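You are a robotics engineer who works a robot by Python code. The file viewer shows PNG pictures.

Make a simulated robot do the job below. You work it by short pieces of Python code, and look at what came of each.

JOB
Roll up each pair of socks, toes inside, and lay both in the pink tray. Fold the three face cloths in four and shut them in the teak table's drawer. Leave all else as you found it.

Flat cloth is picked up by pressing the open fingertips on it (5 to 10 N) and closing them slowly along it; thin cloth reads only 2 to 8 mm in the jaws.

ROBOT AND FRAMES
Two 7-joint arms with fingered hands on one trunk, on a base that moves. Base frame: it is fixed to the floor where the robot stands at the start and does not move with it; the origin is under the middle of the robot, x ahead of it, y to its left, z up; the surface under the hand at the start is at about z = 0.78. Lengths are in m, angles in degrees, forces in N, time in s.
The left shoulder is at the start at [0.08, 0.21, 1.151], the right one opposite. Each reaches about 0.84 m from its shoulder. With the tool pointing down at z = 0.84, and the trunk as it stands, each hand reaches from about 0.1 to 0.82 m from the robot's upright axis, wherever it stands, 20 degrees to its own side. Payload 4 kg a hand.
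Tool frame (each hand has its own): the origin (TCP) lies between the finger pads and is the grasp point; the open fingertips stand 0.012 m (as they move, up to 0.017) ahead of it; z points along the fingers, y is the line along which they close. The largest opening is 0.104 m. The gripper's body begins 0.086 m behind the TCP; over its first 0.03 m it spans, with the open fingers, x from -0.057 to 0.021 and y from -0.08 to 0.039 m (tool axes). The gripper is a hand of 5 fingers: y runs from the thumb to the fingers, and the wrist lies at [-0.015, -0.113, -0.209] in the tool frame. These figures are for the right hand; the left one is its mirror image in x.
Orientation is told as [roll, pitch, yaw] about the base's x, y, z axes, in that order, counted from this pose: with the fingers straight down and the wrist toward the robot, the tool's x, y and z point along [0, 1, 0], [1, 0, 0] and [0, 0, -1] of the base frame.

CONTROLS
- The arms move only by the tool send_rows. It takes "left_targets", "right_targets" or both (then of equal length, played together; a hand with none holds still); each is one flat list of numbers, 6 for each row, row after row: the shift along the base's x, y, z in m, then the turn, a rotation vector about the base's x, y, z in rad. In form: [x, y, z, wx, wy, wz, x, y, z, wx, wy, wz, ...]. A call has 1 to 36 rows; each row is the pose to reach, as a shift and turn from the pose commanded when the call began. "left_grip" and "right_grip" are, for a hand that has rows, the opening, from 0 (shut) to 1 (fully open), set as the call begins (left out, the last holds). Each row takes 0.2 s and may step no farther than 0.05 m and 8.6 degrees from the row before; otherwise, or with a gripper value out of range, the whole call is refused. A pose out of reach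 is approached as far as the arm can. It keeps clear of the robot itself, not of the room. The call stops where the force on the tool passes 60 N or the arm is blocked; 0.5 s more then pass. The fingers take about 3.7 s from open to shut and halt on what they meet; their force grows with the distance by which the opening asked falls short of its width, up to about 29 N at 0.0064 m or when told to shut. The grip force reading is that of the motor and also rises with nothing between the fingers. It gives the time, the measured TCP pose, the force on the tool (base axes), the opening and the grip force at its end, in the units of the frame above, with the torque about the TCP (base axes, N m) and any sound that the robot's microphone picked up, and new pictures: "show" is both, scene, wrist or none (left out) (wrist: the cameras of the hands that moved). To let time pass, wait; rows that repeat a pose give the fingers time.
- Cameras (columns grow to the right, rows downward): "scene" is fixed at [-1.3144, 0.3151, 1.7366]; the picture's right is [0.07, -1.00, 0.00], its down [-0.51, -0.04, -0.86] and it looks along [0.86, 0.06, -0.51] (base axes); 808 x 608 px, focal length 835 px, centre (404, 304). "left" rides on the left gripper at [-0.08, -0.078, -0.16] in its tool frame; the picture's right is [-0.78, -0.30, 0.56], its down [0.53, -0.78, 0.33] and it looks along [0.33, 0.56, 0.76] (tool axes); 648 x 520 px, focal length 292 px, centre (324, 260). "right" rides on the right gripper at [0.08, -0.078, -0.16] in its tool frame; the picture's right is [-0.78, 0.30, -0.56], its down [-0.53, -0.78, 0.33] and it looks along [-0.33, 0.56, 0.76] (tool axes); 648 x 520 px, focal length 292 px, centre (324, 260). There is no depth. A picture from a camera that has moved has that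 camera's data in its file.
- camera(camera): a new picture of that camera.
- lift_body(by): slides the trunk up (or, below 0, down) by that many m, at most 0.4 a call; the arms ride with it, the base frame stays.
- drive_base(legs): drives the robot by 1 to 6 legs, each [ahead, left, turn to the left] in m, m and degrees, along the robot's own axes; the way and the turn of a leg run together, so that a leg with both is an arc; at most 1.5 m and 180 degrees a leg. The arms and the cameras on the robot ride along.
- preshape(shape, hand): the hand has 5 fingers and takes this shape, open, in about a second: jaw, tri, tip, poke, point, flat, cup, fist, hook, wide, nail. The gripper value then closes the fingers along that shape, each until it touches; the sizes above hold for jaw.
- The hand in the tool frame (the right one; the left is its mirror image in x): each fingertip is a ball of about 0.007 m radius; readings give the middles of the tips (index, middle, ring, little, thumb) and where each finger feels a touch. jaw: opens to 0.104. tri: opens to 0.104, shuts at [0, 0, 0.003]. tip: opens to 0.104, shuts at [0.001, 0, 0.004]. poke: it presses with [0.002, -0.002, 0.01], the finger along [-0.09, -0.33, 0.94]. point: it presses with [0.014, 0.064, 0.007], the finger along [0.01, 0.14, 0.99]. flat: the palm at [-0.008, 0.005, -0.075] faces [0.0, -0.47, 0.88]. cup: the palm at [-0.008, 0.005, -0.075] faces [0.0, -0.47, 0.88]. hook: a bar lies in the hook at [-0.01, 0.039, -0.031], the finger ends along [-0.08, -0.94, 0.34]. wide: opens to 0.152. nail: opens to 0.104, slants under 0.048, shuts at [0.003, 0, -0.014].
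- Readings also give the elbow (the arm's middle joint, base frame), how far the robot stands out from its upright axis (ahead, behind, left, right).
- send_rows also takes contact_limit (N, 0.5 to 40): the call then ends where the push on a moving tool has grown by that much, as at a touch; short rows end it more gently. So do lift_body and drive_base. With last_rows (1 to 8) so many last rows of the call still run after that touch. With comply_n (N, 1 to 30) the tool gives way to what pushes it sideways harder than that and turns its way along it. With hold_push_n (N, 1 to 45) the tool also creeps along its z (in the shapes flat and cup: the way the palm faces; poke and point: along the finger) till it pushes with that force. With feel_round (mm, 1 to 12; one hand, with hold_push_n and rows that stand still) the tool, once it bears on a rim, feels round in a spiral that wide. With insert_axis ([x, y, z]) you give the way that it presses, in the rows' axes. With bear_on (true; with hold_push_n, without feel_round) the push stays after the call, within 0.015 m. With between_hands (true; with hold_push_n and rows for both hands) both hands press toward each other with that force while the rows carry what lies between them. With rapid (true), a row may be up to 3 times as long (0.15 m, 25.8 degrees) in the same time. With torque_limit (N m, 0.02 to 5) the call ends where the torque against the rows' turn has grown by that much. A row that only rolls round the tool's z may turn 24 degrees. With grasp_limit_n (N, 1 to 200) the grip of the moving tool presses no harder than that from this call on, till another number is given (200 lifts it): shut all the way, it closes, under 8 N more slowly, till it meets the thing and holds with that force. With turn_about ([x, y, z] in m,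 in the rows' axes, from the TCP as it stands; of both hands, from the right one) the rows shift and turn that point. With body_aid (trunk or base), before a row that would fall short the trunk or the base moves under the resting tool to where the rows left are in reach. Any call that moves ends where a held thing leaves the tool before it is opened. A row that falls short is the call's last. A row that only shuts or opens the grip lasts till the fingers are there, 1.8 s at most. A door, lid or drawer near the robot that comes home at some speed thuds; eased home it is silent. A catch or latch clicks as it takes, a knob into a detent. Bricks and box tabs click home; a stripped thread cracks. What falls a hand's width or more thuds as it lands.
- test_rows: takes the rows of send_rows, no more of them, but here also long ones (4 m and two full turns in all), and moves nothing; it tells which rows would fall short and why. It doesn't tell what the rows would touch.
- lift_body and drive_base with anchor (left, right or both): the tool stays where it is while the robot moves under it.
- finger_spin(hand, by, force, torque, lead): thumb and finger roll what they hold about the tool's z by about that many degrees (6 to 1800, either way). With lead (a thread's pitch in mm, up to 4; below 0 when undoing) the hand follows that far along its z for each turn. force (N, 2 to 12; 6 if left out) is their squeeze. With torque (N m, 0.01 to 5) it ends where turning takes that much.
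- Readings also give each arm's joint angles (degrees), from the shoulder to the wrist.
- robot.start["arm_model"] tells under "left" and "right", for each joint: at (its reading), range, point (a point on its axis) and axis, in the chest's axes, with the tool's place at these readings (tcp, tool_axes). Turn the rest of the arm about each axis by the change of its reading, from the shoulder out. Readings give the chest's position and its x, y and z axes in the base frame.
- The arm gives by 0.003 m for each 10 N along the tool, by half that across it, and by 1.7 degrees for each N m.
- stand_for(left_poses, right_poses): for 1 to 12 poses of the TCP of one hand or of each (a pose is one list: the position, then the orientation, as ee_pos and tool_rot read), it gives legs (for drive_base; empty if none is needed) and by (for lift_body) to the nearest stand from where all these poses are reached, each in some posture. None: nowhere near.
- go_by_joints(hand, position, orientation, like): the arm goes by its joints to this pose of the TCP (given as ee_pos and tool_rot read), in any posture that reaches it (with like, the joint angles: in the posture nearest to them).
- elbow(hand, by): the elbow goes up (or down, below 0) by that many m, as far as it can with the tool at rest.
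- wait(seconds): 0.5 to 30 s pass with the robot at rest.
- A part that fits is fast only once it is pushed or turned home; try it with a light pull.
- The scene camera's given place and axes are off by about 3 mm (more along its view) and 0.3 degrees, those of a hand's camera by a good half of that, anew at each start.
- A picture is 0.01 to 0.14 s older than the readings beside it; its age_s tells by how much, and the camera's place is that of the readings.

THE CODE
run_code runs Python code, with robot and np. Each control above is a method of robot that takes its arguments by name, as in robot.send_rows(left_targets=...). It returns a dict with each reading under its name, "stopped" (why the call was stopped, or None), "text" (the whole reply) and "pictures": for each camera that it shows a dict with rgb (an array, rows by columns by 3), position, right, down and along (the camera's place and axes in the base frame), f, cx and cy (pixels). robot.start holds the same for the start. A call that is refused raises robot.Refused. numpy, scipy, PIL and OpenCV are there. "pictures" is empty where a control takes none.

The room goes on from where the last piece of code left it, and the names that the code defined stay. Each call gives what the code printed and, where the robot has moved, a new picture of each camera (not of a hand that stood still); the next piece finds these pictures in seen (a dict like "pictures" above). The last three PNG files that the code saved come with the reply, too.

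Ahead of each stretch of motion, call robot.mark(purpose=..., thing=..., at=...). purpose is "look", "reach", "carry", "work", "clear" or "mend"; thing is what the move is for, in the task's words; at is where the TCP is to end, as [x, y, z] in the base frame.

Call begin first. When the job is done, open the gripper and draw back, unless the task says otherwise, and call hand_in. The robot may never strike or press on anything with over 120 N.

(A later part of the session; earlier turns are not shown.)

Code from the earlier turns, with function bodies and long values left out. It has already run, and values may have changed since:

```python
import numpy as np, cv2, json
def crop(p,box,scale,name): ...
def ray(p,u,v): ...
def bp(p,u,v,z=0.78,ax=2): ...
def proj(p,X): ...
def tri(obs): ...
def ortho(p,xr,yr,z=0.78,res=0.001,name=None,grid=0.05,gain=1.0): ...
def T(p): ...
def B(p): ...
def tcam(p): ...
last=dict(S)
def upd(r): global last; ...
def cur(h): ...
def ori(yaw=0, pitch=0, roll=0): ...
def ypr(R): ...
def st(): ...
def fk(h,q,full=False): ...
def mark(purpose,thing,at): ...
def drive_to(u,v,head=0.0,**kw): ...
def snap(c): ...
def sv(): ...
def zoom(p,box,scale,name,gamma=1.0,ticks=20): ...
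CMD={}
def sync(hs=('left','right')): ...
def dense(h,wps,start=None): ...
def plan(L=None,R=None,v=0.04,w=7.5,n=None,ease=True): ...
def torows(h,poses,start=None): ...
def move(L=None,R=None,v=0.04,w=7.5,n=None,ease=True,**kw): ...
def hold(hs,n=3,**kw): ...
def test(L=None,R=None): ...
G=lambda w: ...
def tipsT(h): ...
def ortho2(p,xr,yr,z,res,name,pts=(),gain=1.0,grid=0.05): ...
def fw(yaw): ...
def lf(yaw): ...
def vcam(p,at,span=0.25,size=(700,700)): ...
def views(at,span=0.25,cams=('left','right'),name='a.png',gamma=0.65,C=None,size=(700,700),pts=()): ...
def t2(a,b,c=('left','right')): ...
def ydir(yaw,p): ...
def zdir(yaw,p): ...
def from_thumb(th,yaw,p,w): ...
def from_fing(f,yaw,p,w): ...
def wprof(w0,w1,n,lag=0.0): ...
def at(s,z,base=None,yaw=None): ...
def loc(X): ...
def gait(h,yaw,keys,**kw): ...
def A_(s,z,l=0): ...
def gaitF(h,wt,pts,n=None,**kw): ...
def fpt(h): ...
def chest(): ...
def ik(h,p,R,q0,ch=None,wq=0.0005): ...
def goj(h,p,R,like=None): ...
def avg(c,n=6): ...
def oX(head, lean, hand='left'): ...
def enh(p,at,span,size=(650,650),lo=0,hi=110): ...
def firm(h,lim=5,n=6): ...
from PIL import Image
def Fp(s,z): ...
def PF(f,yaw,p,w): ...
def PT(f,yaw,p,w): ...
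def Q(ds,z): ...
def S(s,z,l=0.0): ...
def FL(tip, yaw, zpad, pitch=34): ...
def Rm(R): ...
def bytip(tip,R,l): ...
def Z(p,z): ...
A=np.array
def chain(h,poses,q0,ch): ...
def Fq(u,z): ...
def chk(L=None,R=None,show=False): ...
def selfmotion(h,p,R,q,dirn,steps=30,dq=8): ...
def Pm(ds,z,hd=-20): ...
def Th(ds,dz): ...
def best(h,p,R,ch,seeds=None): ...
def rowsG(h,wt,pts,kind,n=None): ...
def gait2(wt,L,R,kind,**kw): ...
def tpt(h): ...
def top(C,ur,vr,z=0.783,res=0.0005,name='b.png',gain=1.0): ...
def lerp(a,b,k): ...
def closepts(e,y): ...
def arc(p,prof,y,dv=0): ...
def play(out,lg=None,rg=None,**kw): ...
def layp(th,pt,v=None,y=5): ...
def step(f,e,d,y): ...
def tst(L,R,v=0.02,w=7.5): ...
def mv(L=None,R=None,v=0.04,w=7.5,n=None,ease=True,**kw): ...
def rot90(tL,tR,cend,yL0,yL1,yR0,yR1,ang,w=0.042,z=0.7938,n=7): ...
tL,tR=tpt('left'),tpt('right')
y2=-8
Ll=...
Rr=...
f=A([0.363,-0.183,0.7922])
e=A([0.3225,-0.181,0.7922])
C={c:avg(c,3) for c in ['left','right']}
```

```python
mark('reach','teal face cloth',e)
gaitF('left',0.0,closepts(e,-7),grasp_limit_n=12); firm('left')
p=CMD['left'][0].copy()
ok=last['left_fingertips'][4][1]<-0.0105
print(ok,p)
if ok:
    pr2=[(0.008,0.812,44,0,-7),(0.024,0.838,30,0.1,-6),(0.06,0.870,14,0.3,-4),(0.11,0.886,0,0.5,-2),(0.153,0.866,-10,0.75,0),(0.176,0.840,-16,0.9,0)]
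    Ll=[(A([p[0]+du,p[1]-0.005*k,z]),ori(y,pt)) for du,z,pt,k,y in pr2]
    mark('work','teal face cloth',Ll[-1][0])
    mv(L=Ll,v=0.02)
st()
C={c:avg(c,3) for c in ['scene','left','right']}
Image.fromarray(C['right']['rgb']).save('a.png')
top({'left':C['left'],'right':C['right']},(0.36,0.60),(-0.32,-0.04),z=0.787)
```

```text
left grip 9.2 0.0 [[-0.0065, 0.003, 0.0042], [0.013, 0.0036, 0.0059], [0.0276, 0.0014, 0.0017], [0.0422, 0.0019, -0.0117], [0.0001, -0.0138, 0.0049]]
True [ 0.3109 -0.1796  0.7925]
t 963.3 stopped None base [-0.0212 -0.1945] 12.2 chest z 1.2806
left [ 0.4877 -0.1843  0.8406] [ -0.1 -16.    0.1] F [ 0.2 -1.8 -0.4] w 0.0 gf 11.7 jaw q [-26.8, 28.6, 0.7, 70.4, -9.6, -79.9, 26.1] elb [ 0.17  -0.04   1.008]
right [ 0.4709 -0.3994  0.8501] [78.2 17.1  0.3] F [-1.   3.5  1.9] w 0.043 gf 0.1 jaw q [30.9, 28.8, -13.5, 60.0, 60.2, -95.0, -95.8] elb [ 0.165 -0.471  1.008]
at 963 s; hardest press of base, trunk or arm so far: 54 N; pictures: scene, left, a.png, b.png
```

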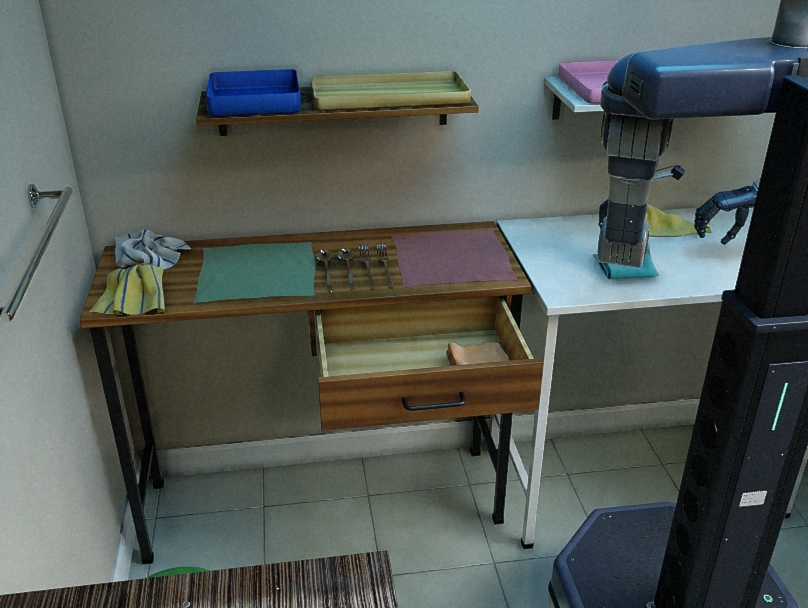

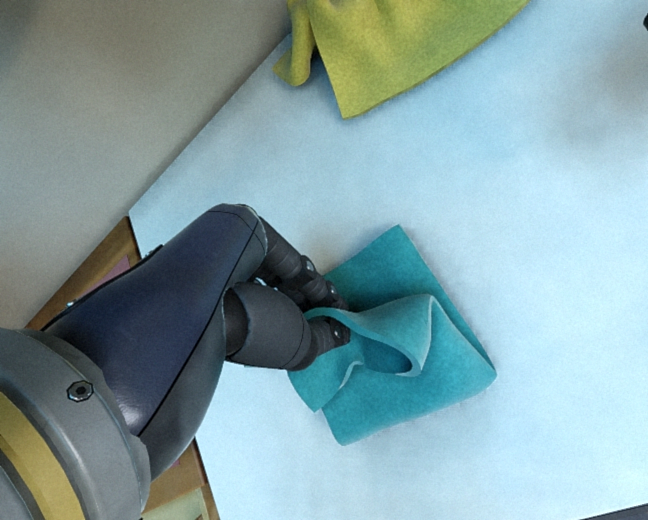

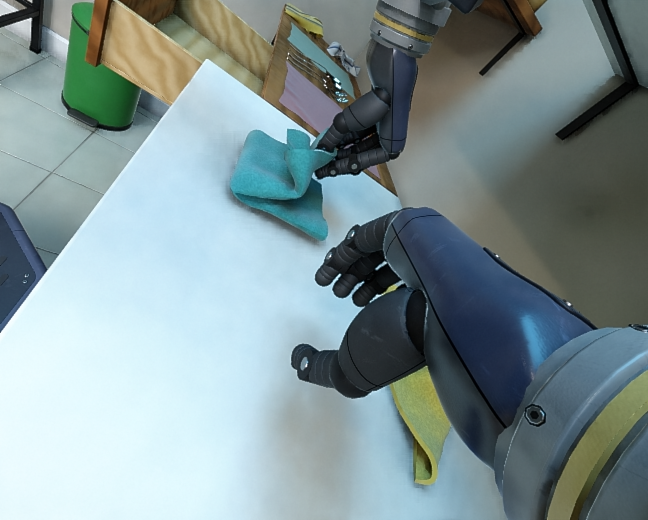

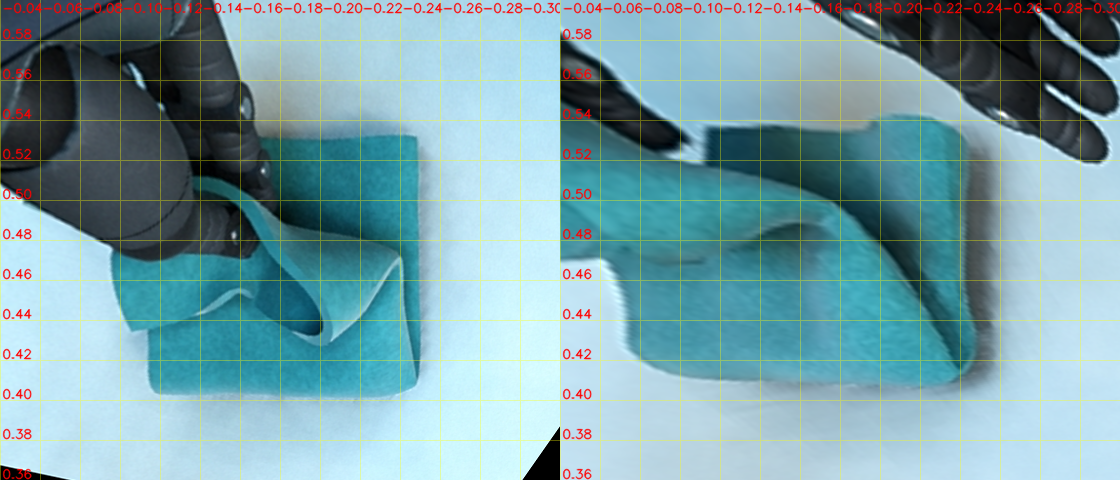

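```python
views(A([0.47,-0.18,0.81]),0.2,cams=('left','right'),name='a.png',C=C)
print(tipsT('left'))
```

```text
[[ 0.4889 -0.1891  0.8353]
 [ 0.4875 -0.1743  0.8349]
 [ 0.4883 -0.1563  0.8409]
 [ 0.4928 -0.1422  0.8514]
 [ 0.4759 -0.1831  0.8398]]
at 963 s; hardest press of base, trunk or arm so far: 54 N; pictures: a.png
```

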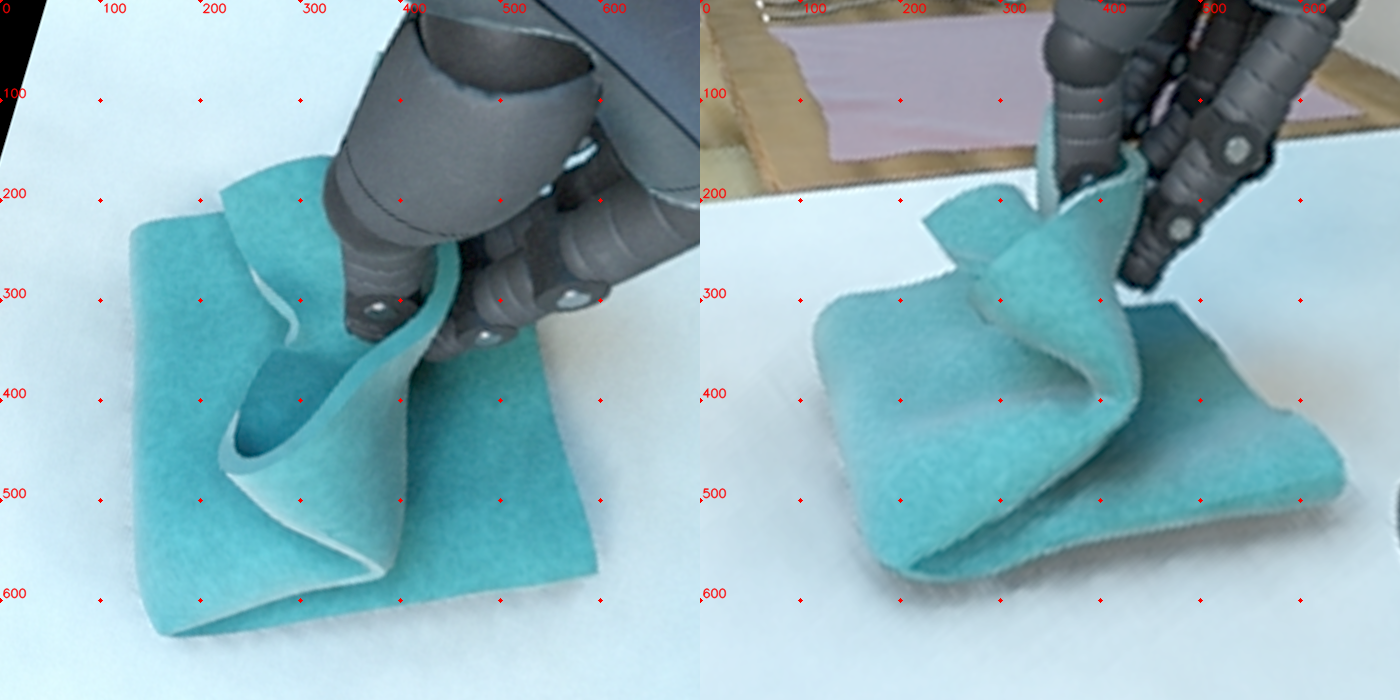

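```python
Ll=[(A([0.496,-0.178,0.832]),ori(10,-24)),(A([0.501,-0.174,0.821]),ori(22,-32))]
mark('work','teal face cloth',Ll[-1][0])
mv(L=Ll,v=0.01,w=5)
st()
C={c:avg(c,3) for c in ['left','right']}
views(A([0.47,-0.18,0.81]),0.2,cams=('left','right'),name='a.png',C=C)
top({'left':C['left'],'right':C['right']},(0.36,0.60),(-0.32,-0.04),z=0.79)
```

```text
t 965.2 stopped None base [-0.0213 -0.1945] 12.2 chest z 1.2806
left [ 0.5014 -0.1737  0.8221] [ 22.3 -32.1   0.2] F [ 0.6 -0.   0.1] w 0.0 gf 11.6 jaw q [-24.3, 40.9, 7.3, 49.4, -8.2, -86.3, 41.0] elb [ 0.222 -0.059  1.041]
right [ 0.471  -0.3994  0.8502] [78.2 17.1  0.3] F [-1.   3.4  1.9] w 0.043 gf 0.1 jaw q [30.9, 28.7, -13.5, 60.1, 60.2, -95.0, -95.8] elb [ 0.165 -0.471  1.008]
at 965 s; hardest press of base, trunk or arm so far: 54 N; pictures: scene, left, a.png, b.png
```

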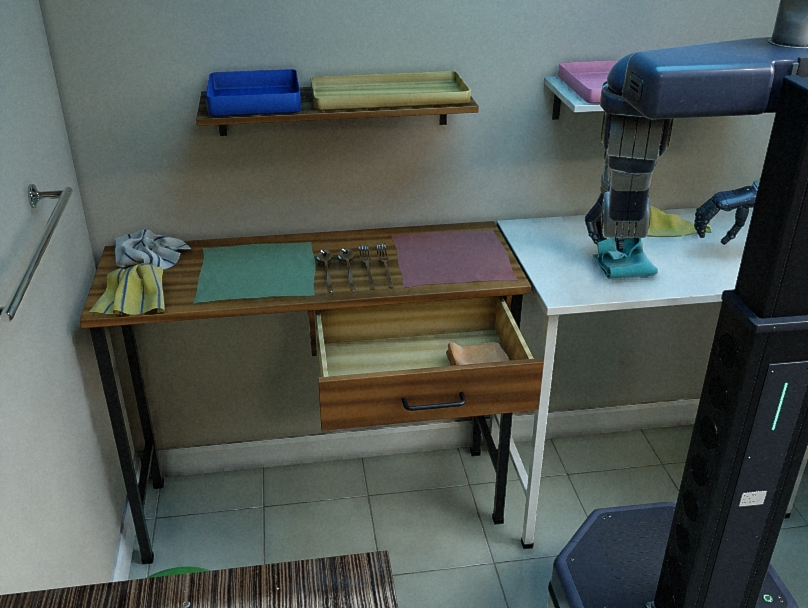

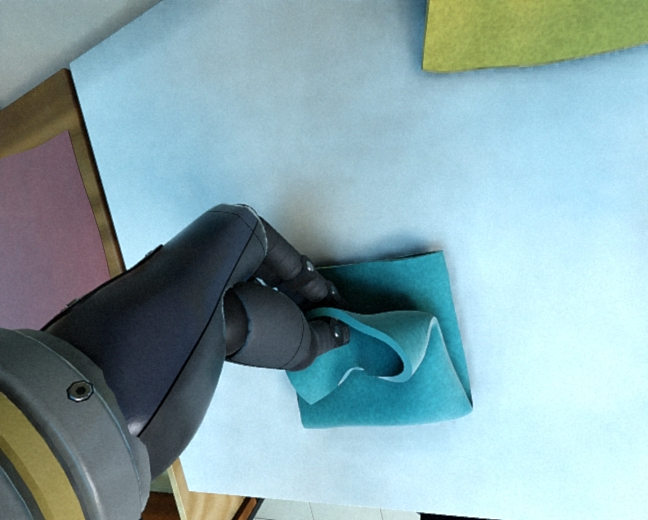

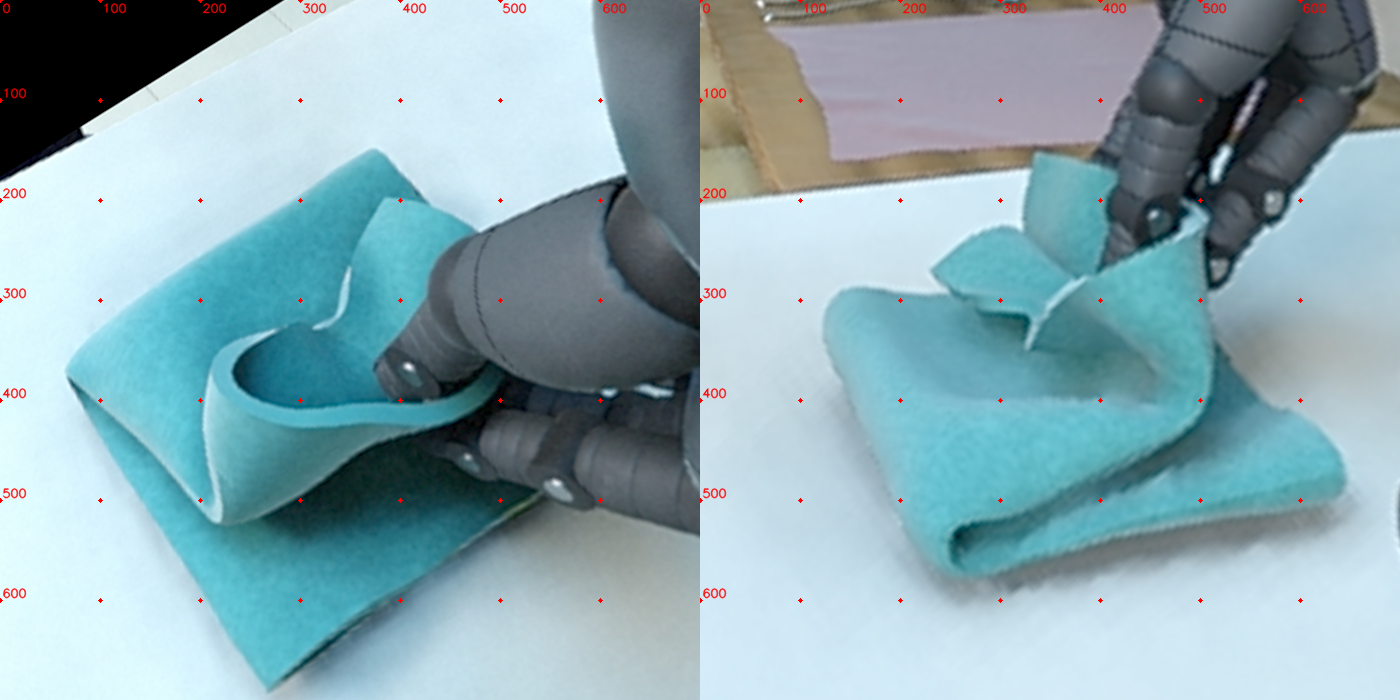

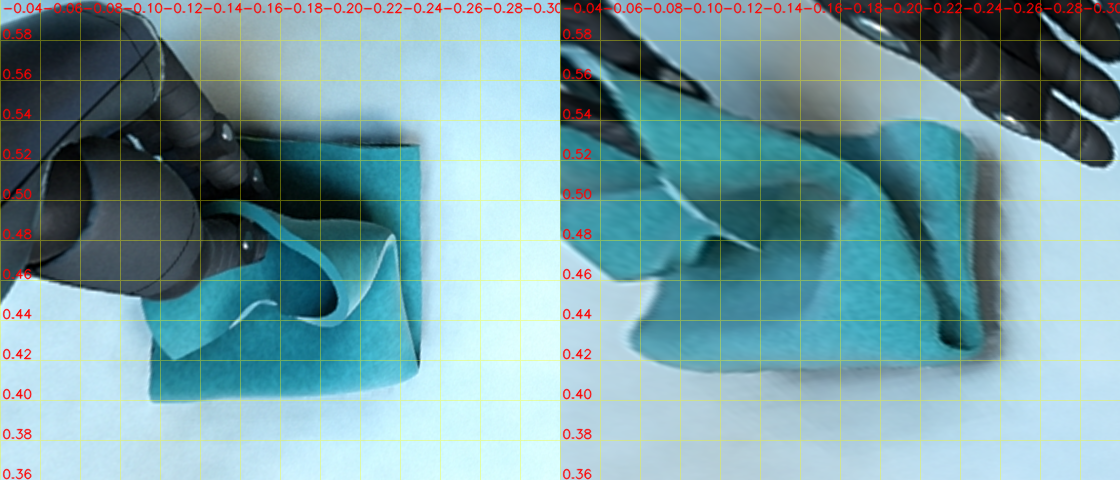

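```python
Ll=[(A([0.502,-0.178,0.812]),ori(14,-20)),(A([0.502,-0.181,0.806]),ori(8,-6))]
mv(L=Ll,v=0.01,w=6)
pL,RL=CMD['left']
mark('clear','teal face cloth',pL+A([0.02,0,0]))
play({'left':[(pL+A([0.002*k,0,-0.0007*k]),ori(8,-6+3*k)) for k in (1,2,3)]},lg=G(0.014),grasp_limit_n=200)
t=tpt('left');print(t,last['left_width'])
gait('left',8,[(0.045,[(Z(t,0.7995),10),(Z(t,0.799),18)])])
st();print(tipsT('left'))
C={c:avg(c,3) for c in ['left','right']}
views(A([0.47,-0.18,0.81]),0.2,cams=('left','right'),name='a.png',C=C)
top({'left':C['left'],'right':C['right']},(0.36,0.60),(-0.32,-0.04),z=0.79)
```

```text
[ 0.4922 -0.1832  0.8001] 0.0172
t 969.9 stopped None base [-0.0213 -0.1945] 12.2 chest z 1.2806
left [ 0.5195 -0.18    0.8136] [ 7.8 17.7  0.1] F [-2.  -2.3  2.2] w 0.0462 gf 0.1 jaw q [-31.3, 14.1, -5.6, 71.1, -46.1, -50.9, 63.9] elb [ 0.105 -0.009  0.985]
right [ 0.4706 -0.3994  0.8503] [78.2 17.1  0.3] F [-1.   3.5  2. ] w 0.043 gf 0.1 jaw q [30.8, 28.9, -13.5, 59.8, 60.2, -94.9, -95.8] elb [ 0.166 -0.472  1.009]
[[ 0.5488 -0.1816  0.8182]
 [ 0.5463 -0.1651  0.8189]
 [ 0.5443 -0.1492  0.8233]
 [ 0.5402 -0.1352  0.8344]
 [ 0.4895 -0.1844  0.8005]]
at 970 s; hardest press of base, trunk or arm so far: 54 N; pictures: scene, left, a.png, b.png
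```

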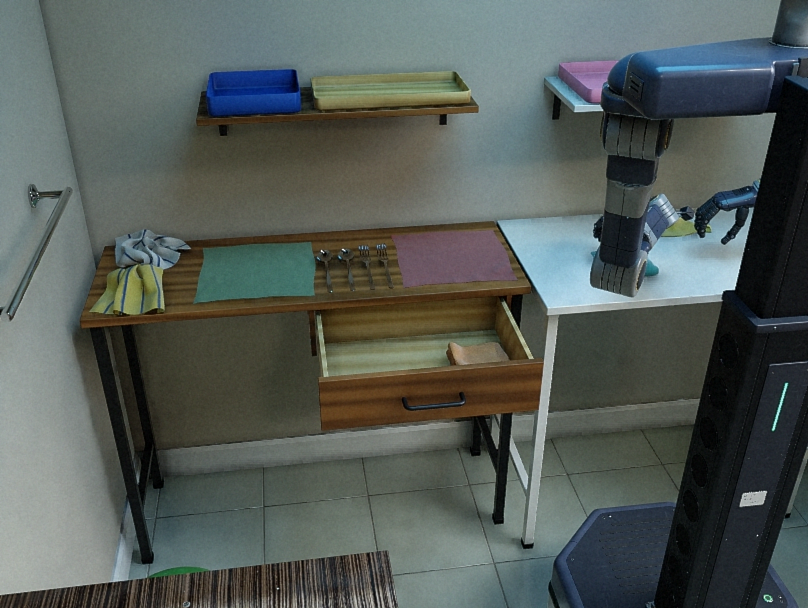

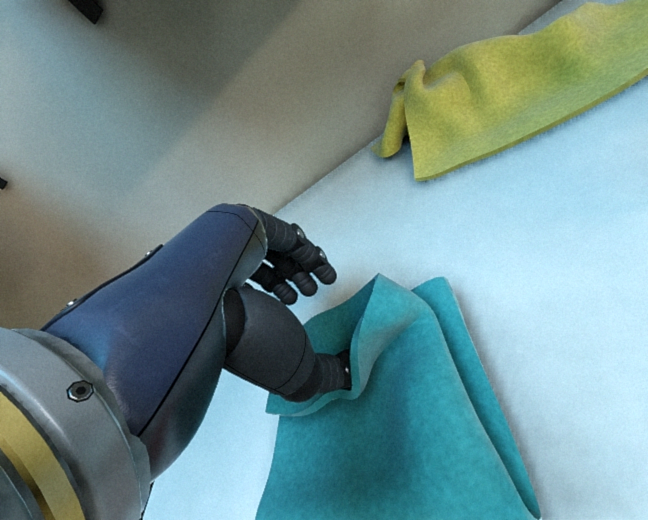

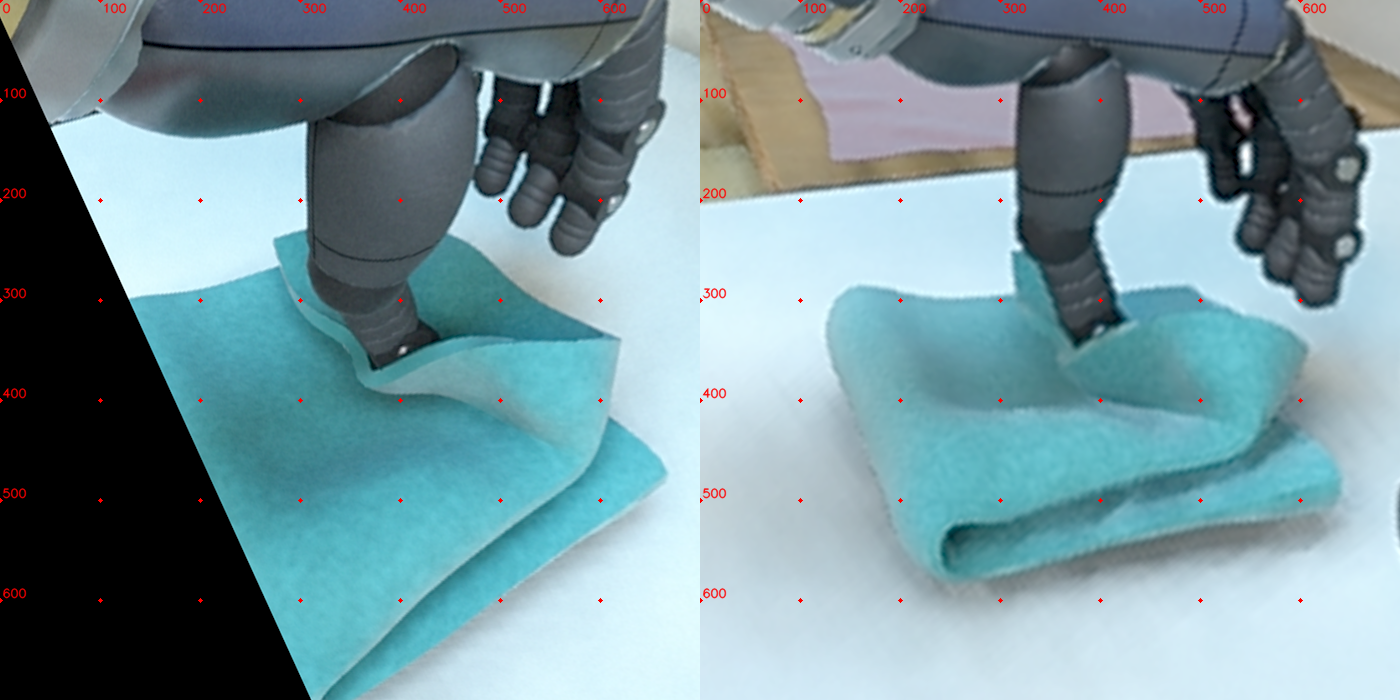

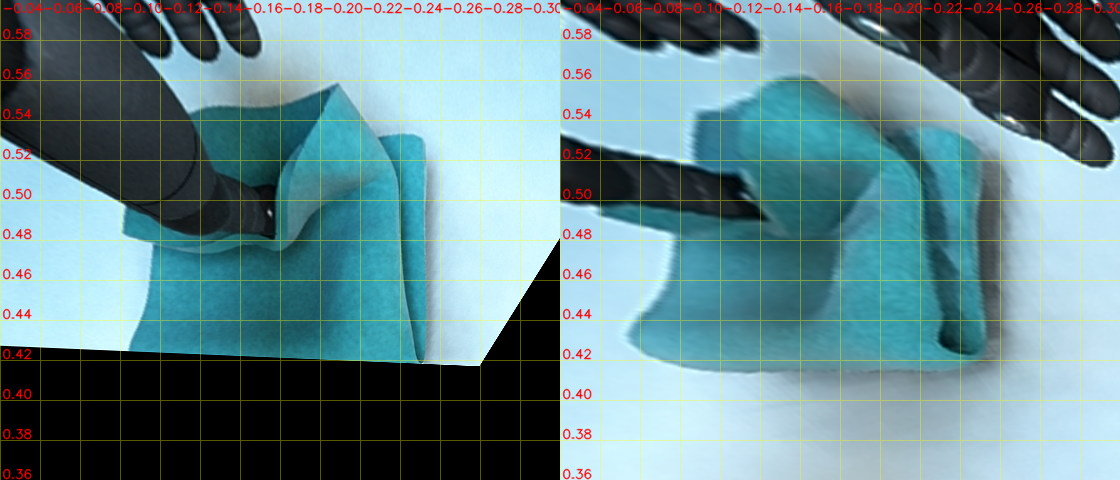

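```python
t=tpt('left')
f=A([0.444,-0.182,0.7995])
Ll=[PT(t+A([0.003,0,0.007]),8,17,0.045),PT(t+A([0.028,0,0.022]),6,14,0.045),PT(t+A([0.04,0,0.05]),3,10,0.05),PT(t+A([0.01,0,0.062]),0,6,0.055),PF(Z(f+A([0.04,0,0]),0.86),-3,2,0.06),PF(Z(f,0.838),-4,0,0.06)]
mark('reach','teal face cloth',PF(f,-4,0,0.06)[0])
mv(L=Ll,v=0.02,lg=G(0.06))
st();print(tipsT('left'))
C={c:avg(c,3) for c in ['left','right']}
views(A([0.47,-0.18,0.80]),0.2,cams=('left','right'),name='a.png',C=C)
top({'left':C['left'],'right':C['right']},(0.36,0.60),(-0.32,-0.04),z=0.79)
```

```text
t 973.4 stopped None base [-0.0212 -0.1945] 12.2 chest z 1.2806
left [ 0.4077 -0.1793  0.843 ] [-3.7  0.3  0. ] F [ 2.  -2.7  0.3] w 0.0613 gf 0.0 jaw q [-30.4, 3.9, -6.5, 96.3, -20.5, -68.9, 35.4] elb [0.06 0.02 0.98]
right [ 0.471  -0.3992  0.8502] [78.2 17.1  0.3] F [-1.   3.5  1.9] w 0.043 gf 0.1 jaw q [30.9, 28.9, -13.5, 59.8, 60.2, -95.0, -95.8] elb [ 0.166 -0.472  1.009]
[[ 0.4445 -0.1879  0.8392]
 [ 0.4446 -0.1702  0.8388]
 [ 0.4472 -0.155   0.8436]
 [ 0.4498 -0.1392  0.8553]
 [ 0.3691 -0.1782  0.8393]]
at 973 s; hardest press of base, trunk or arm so far: 54 N; pictures: scene, left, a.png, b.png
```

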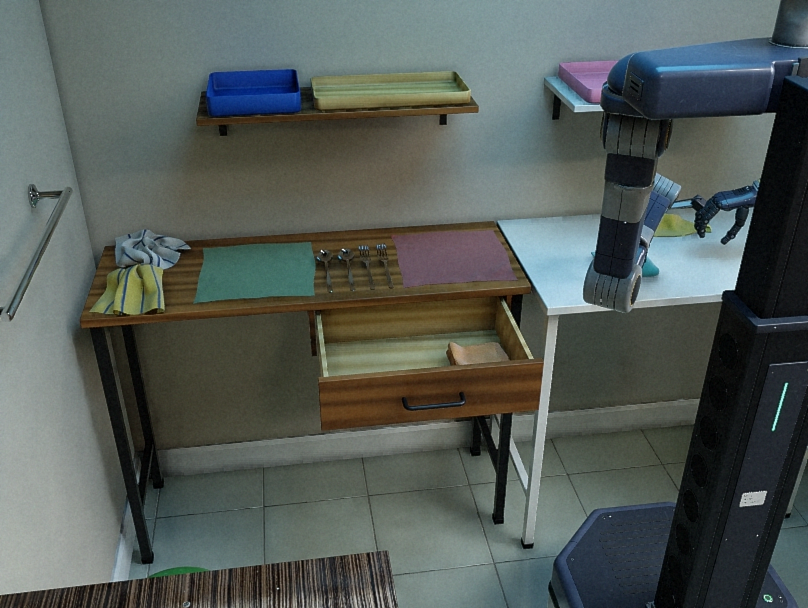

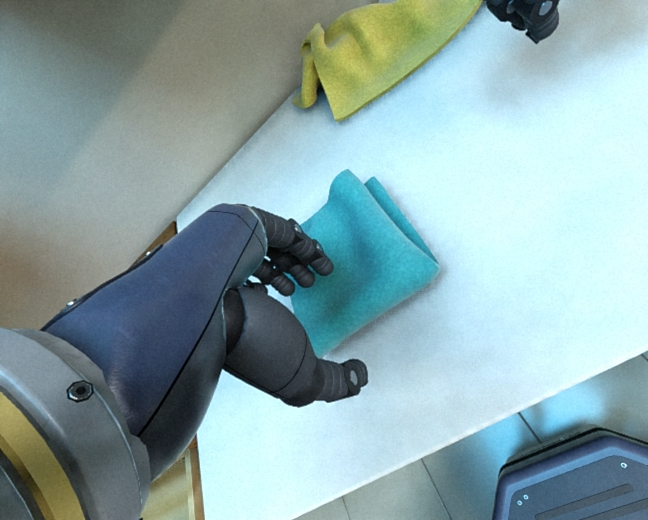

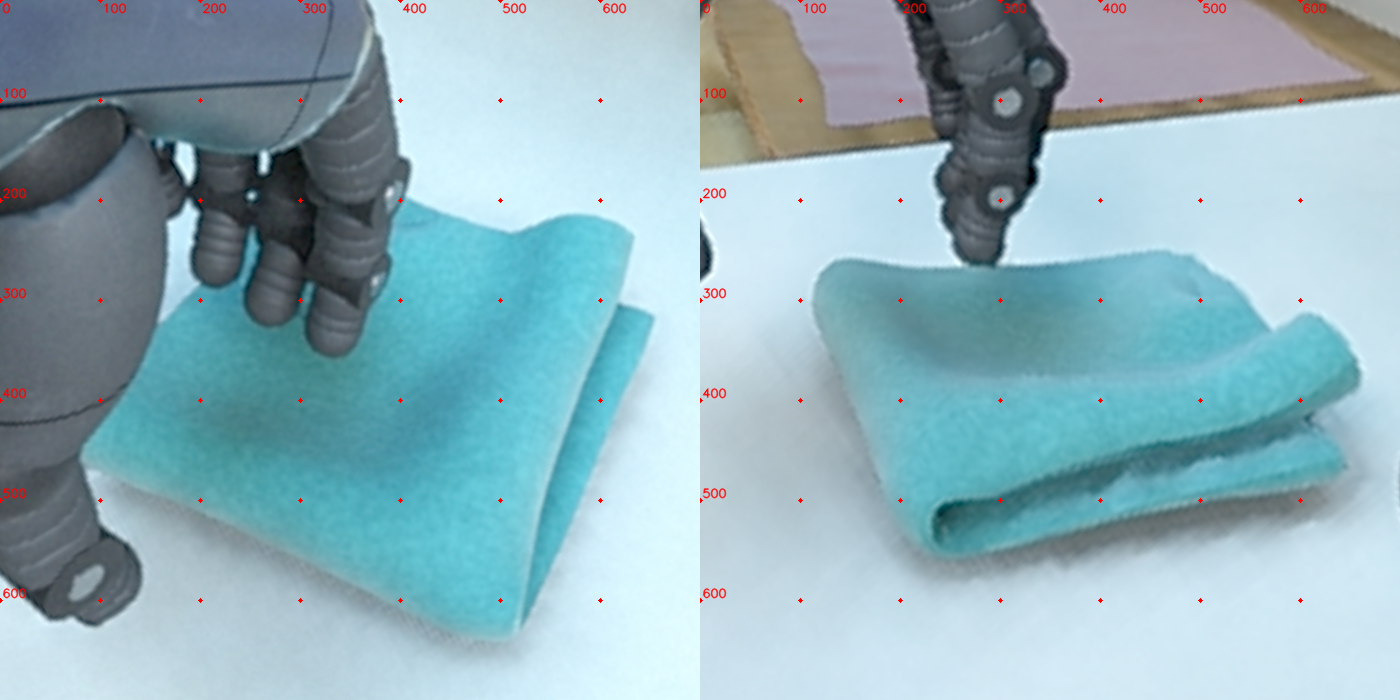

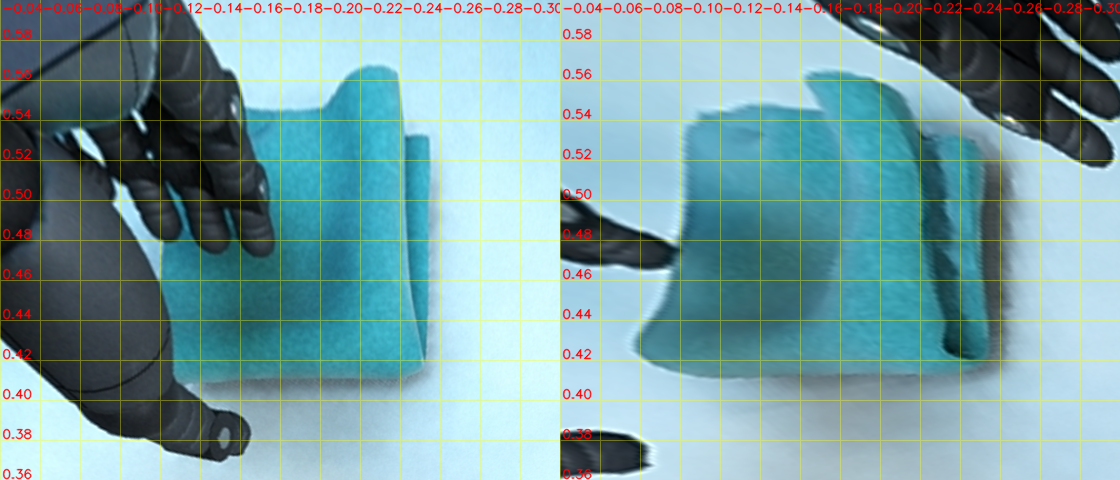

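```python
f=A([0.445,-0.189,0.7993]);e=A([0.322,-0.189,0.7993])
mv(L=[PF(Z(f,0.812),-4,0,0.06),PF(f,-4,0,0.06)],v=0.014)
print(T(last['left_wrist_force']))
Ll=[PF(A([u,-0.189,0.7993]),y,pt,0.06) for u,pt,y in [(0.42,1,-4),(0.398,4,-4),(0.38,11,-5),(0.358,26,-5),(0.336,42,-6),(0.322,50,-6)]]
mark('work','teal face cloth',Ll[-1][0])
mv(L=Ll,v=0.014,w=6)
st();print(tipsT('left'))
C={c:avg(c,3) for c in ['left','right']}
Image.fromarray(C['right']['rgb']).save('a.png')
top({'right':C['right']},(0.25,0.50),(-0.32,-0.04),z=0.79)
```

```text
[ 1.3715 -2.1445  1.    ]
t 978.3 stopped None base [-0.0213 -0.1945] 12.2 chest z 1.281
left [ 0.2954 -0.1862  0.7753] [-5.9 50.1 -0.3] F [-0.5 -1.3  3.4] w 0.0609 gf 0.0 jaw q [-49.4, -14.4, -23.2, 64.3, -107.6, -72.9, 130.0] elb [0.003 0.094 0.995]
right [ 0.4709 -0.3992  0.8503] [78.2 17.1  0.3] F [-1.   3.5  1.9] w 0.043 gf 0.0 jaw q [30.8, 28.9, -13.6, 59.6, 60.2, -94.9, -95.9] elb [ 0.166 -0.472  1.009]
[[ 0.3216 -0.1951  0.8014]
 [ 0.3231 -0.1775  0.8002]
 [ 0.3221 -0.162   0.8045]
 [ 0.316  -0.1452  0.8132]
 [ 0.2733 -0.1853  0.7434]]
at 978 s; hardest press of base, trunk or arm so far: 54 N; pictures: scene, left, a.png, b.png
```

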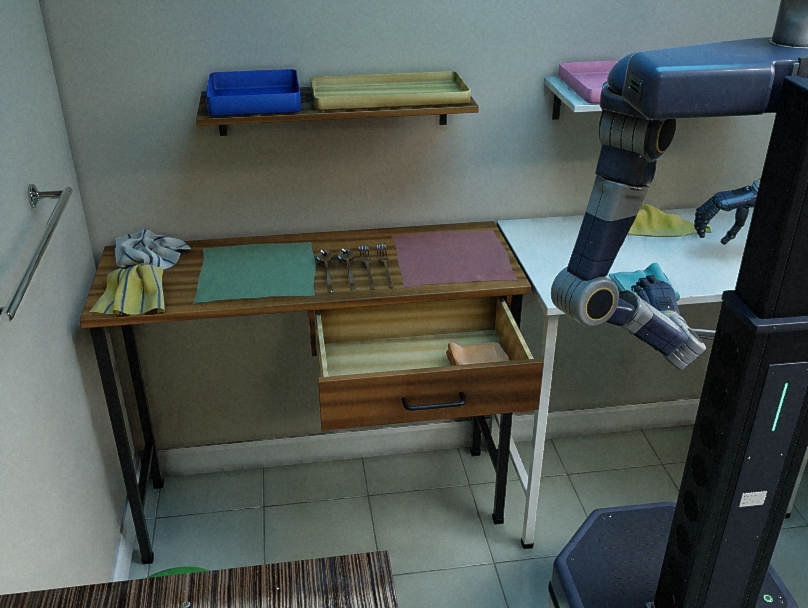

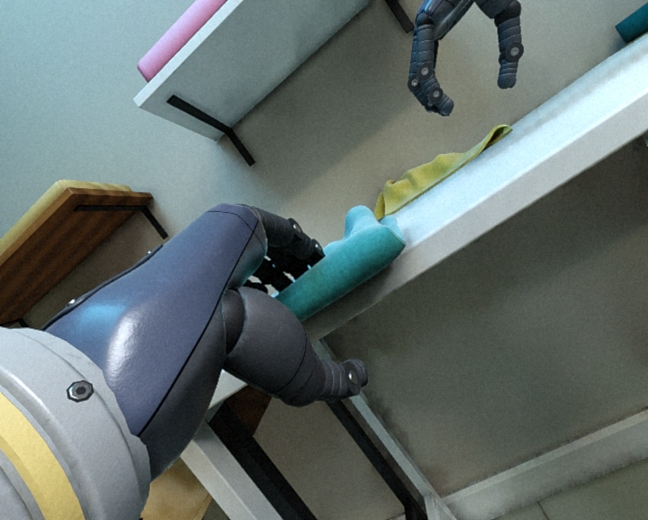

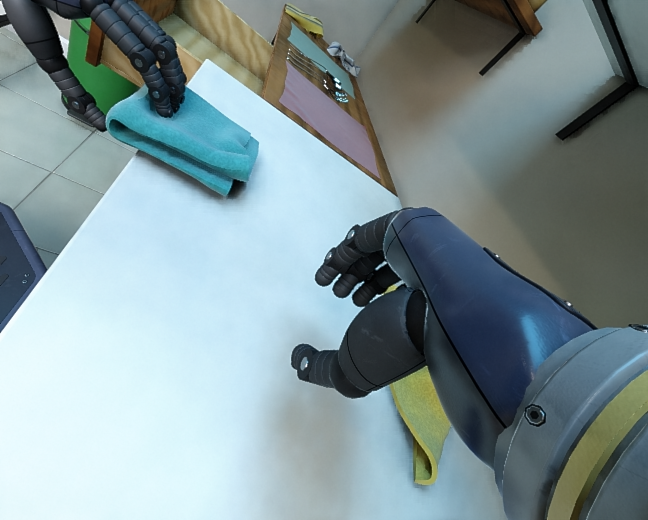

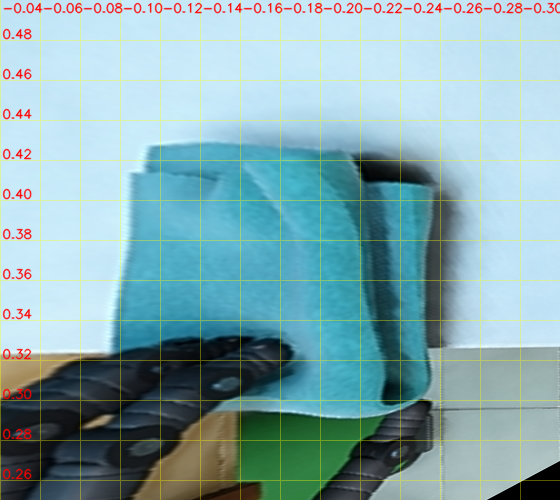

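```python
mark('reach','teal face cloth',e)
gaitF('left',0.0,closepts(e,-6),grasp_limit_n=12); firm('left',10)
C={c:avg(c,3) for c in ['left','right']}
views(A([0.32,-0.19,0.795]),0.2,cams=('left','right'),name='a.png',C=C)
```

```text
left grip 12.1 0.0 [[-0.0058, 0.0038, 0.0053], [0.0108, 0.0047, 0.0046], [0.0274, 0.0015, 0.0012], [0.0422, 0.0018, -0.0113], [0.0004, -0.0193, 0.0052]]
at 981 s; hardest press of base, trunk or arm so far: 54 N; pictures: scene, left, a.png
```

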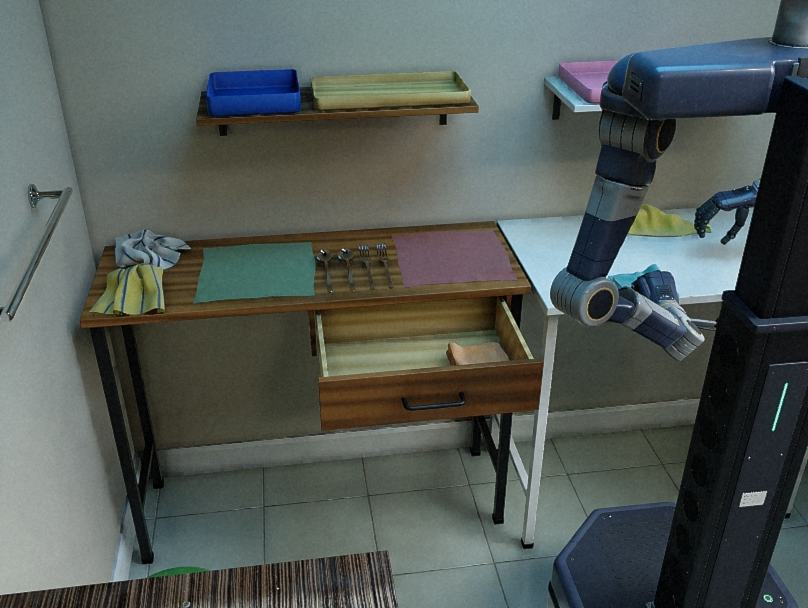

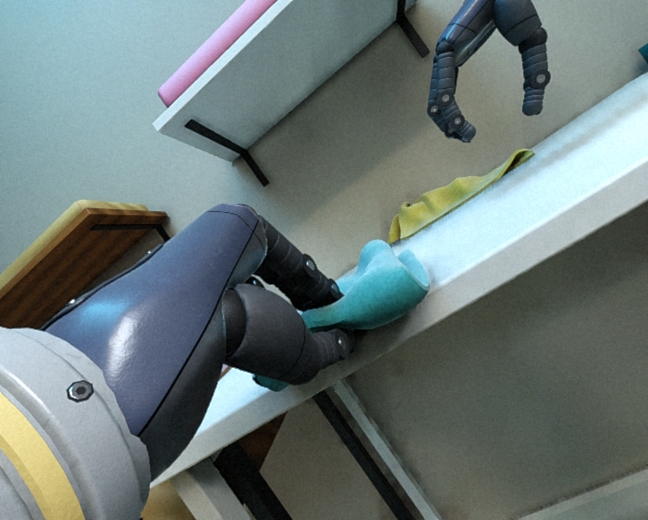

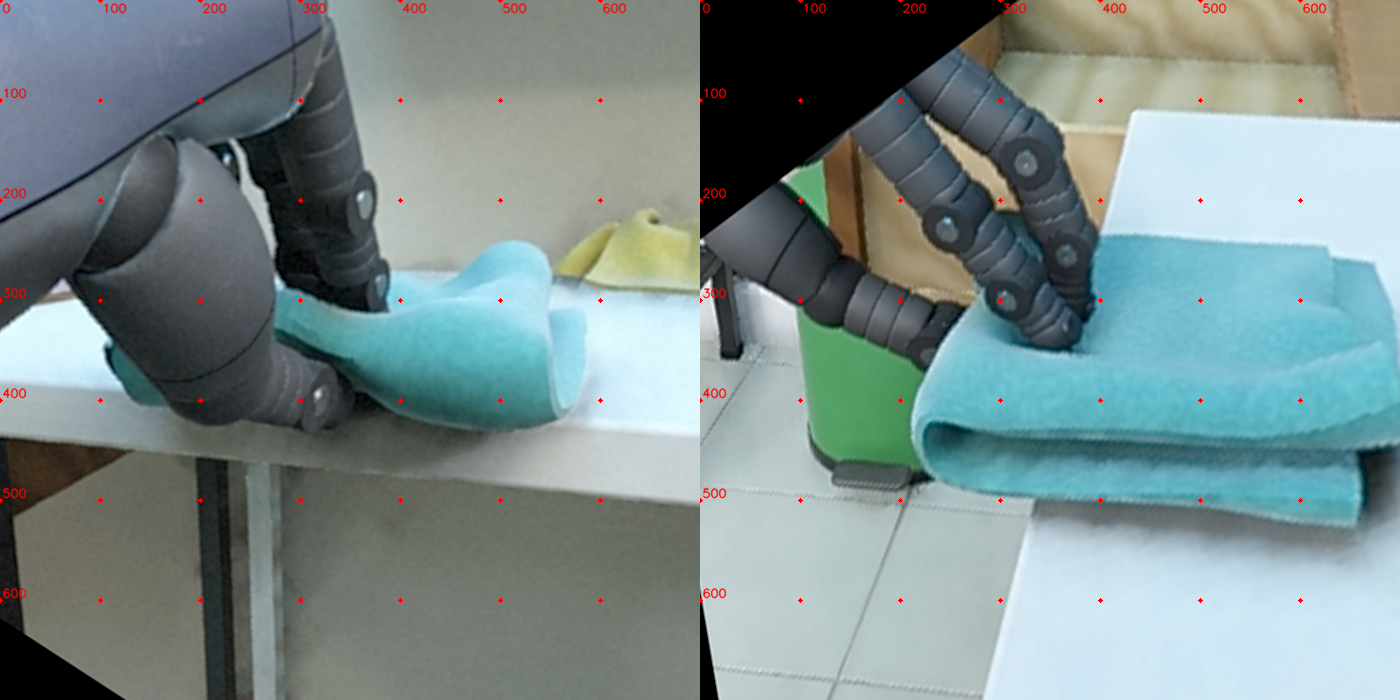

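```python
p,R=CMD['left'];pr,Rr_=CMD['right']
Ll=[(p+A([-0.002,0,0.025]),ori(-6,54)),(p+A([0.0,0.005,0.075]),ori(-6,50)),(A([0.33,-0.13,0.925]),ori(-6,44)),(A([0.37,-0.02,0.94]),ori(-6,40))]
Rr=[(pr+A([0,0,0.004]),Rr_),(A([0.47,-0.39,0.865]),ori(74,15)),(A([0.47,-0.36,0.88]),ori(68,12)),(A([0.47,-0.31,0.89]),ori(60,10))]
mark('carry','teal face cloth',A([0.27,0.478,0.667]))
mv(L=Ll,R=Rr,v=0.025,rg=G(0.06))
r=drive_to(-0.12,0.07);sync();print(r['stopped'])
st()
C={c:avg(c,3) for c in ['scene','left','right']}
```

```text
None
t 988.0 stopped None base [-0.1205  0.0717] 12.8 chest z 1.281
left [0.2702 0.2452 0.9407] [-5.4 40.  -0.2] F [-0.6 -1.5  1.1] w 0.0 gf 12.4 jaw q [-45.2, -43.9, 16.6, 119.2, -76.3, -23.9, 93.7] elb [-0.205  0.433  1.078]
right [ 0.3712 -0.0439  0.8908] [60.4  9.9  0. ] F [-0.5  2.   0.3] w 0.059 gf 0.1 jaw q [20.5, 17.2, -17.1, 87.0, 46.4, -80.6, -61.5] elb [ 0.023 -0.17   0.989]
at 989 s; hardest press of base, trunk or arm so far: 54 N; pictures: scene, right, left
```

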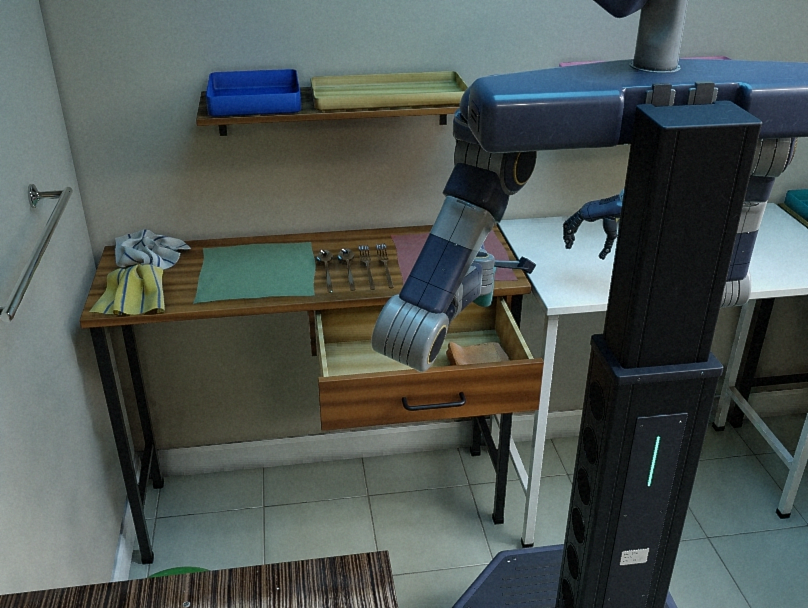

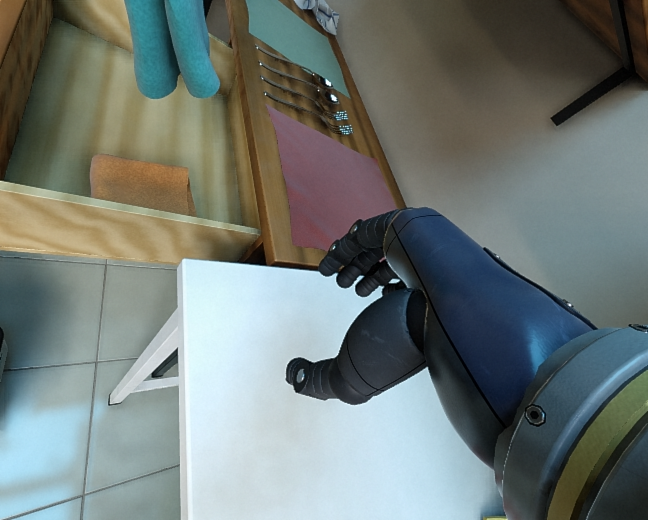

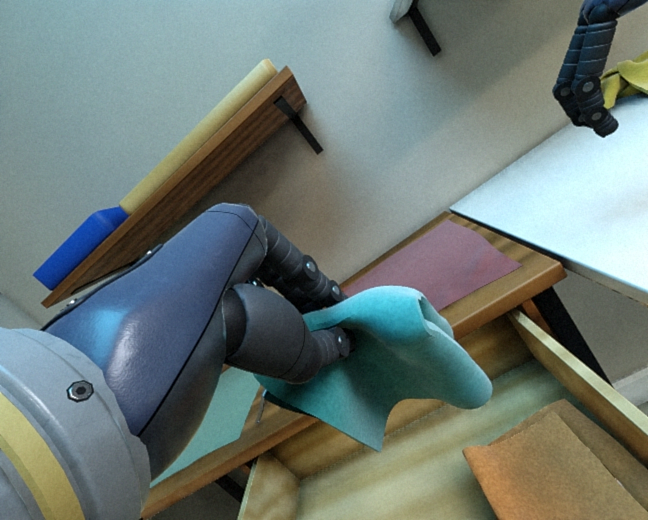

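```python
VD=0.468
pre=[(A([0.295,0.36,0.915]),ori(-6,39)),(A([0.32,0.452,0.865]),ori(-6,38)),(A([0.345,VD,0.812]),ori(-5,38)),(A([0.378,VD,0.785]),ori(-5,40))]
lay1=[layp(4,40,y=-5),layp(20,38,y=-5),layp(40,32,y=-5),layp(52,26,y=-5)]
lay2=[layp(68,16,y=-5),(A([0.273,VD,0.68]),ori(-5,8)),(A([0.270,VD,0.667]),ori(-5,3))]
tst(pre+lay1+lay2+[(A([0.247,VD,0.674]),ori(-5,-11))],None,v=0.03)
mv(L=pre[:3],v=0.025)
st()
C={c:avg(c,3) for c in ['scene','left','right']}
views(A([0.34,0.46,0.73]),0.3,cams=('left','right'),name='b.png',C=C)
```

```text
25 every row is in reach
t 993.1 stopped None base [-0.1205  0.0717] 12.8 chest z 1.2808
left [0.3452 0.4673 0.8119] [-5.  38.   0.1] F [-0.8 -1.6  1.2] w 0.0 gf 12.2 jaw q [-57.7, -23.6, 76.3, 70.9, -56.3, 32.1, 70.2] elb [-0.126  0.375  1.008]
right [ 0.3716 -0.0445  0.8905] [60.4  9.9  0.1] F [-0.5  2.3 -0.1] w 0.059 gf 0.1 jaw q [20.5, 17.2, -17.1, 87.1, 46.4, -80.6, -61.5] elb [ 0.023 -0.17   0.989]
at 993 s; hardest press of base, trunk or arm so far: 54 N; pictures: scene, left, b.png
```

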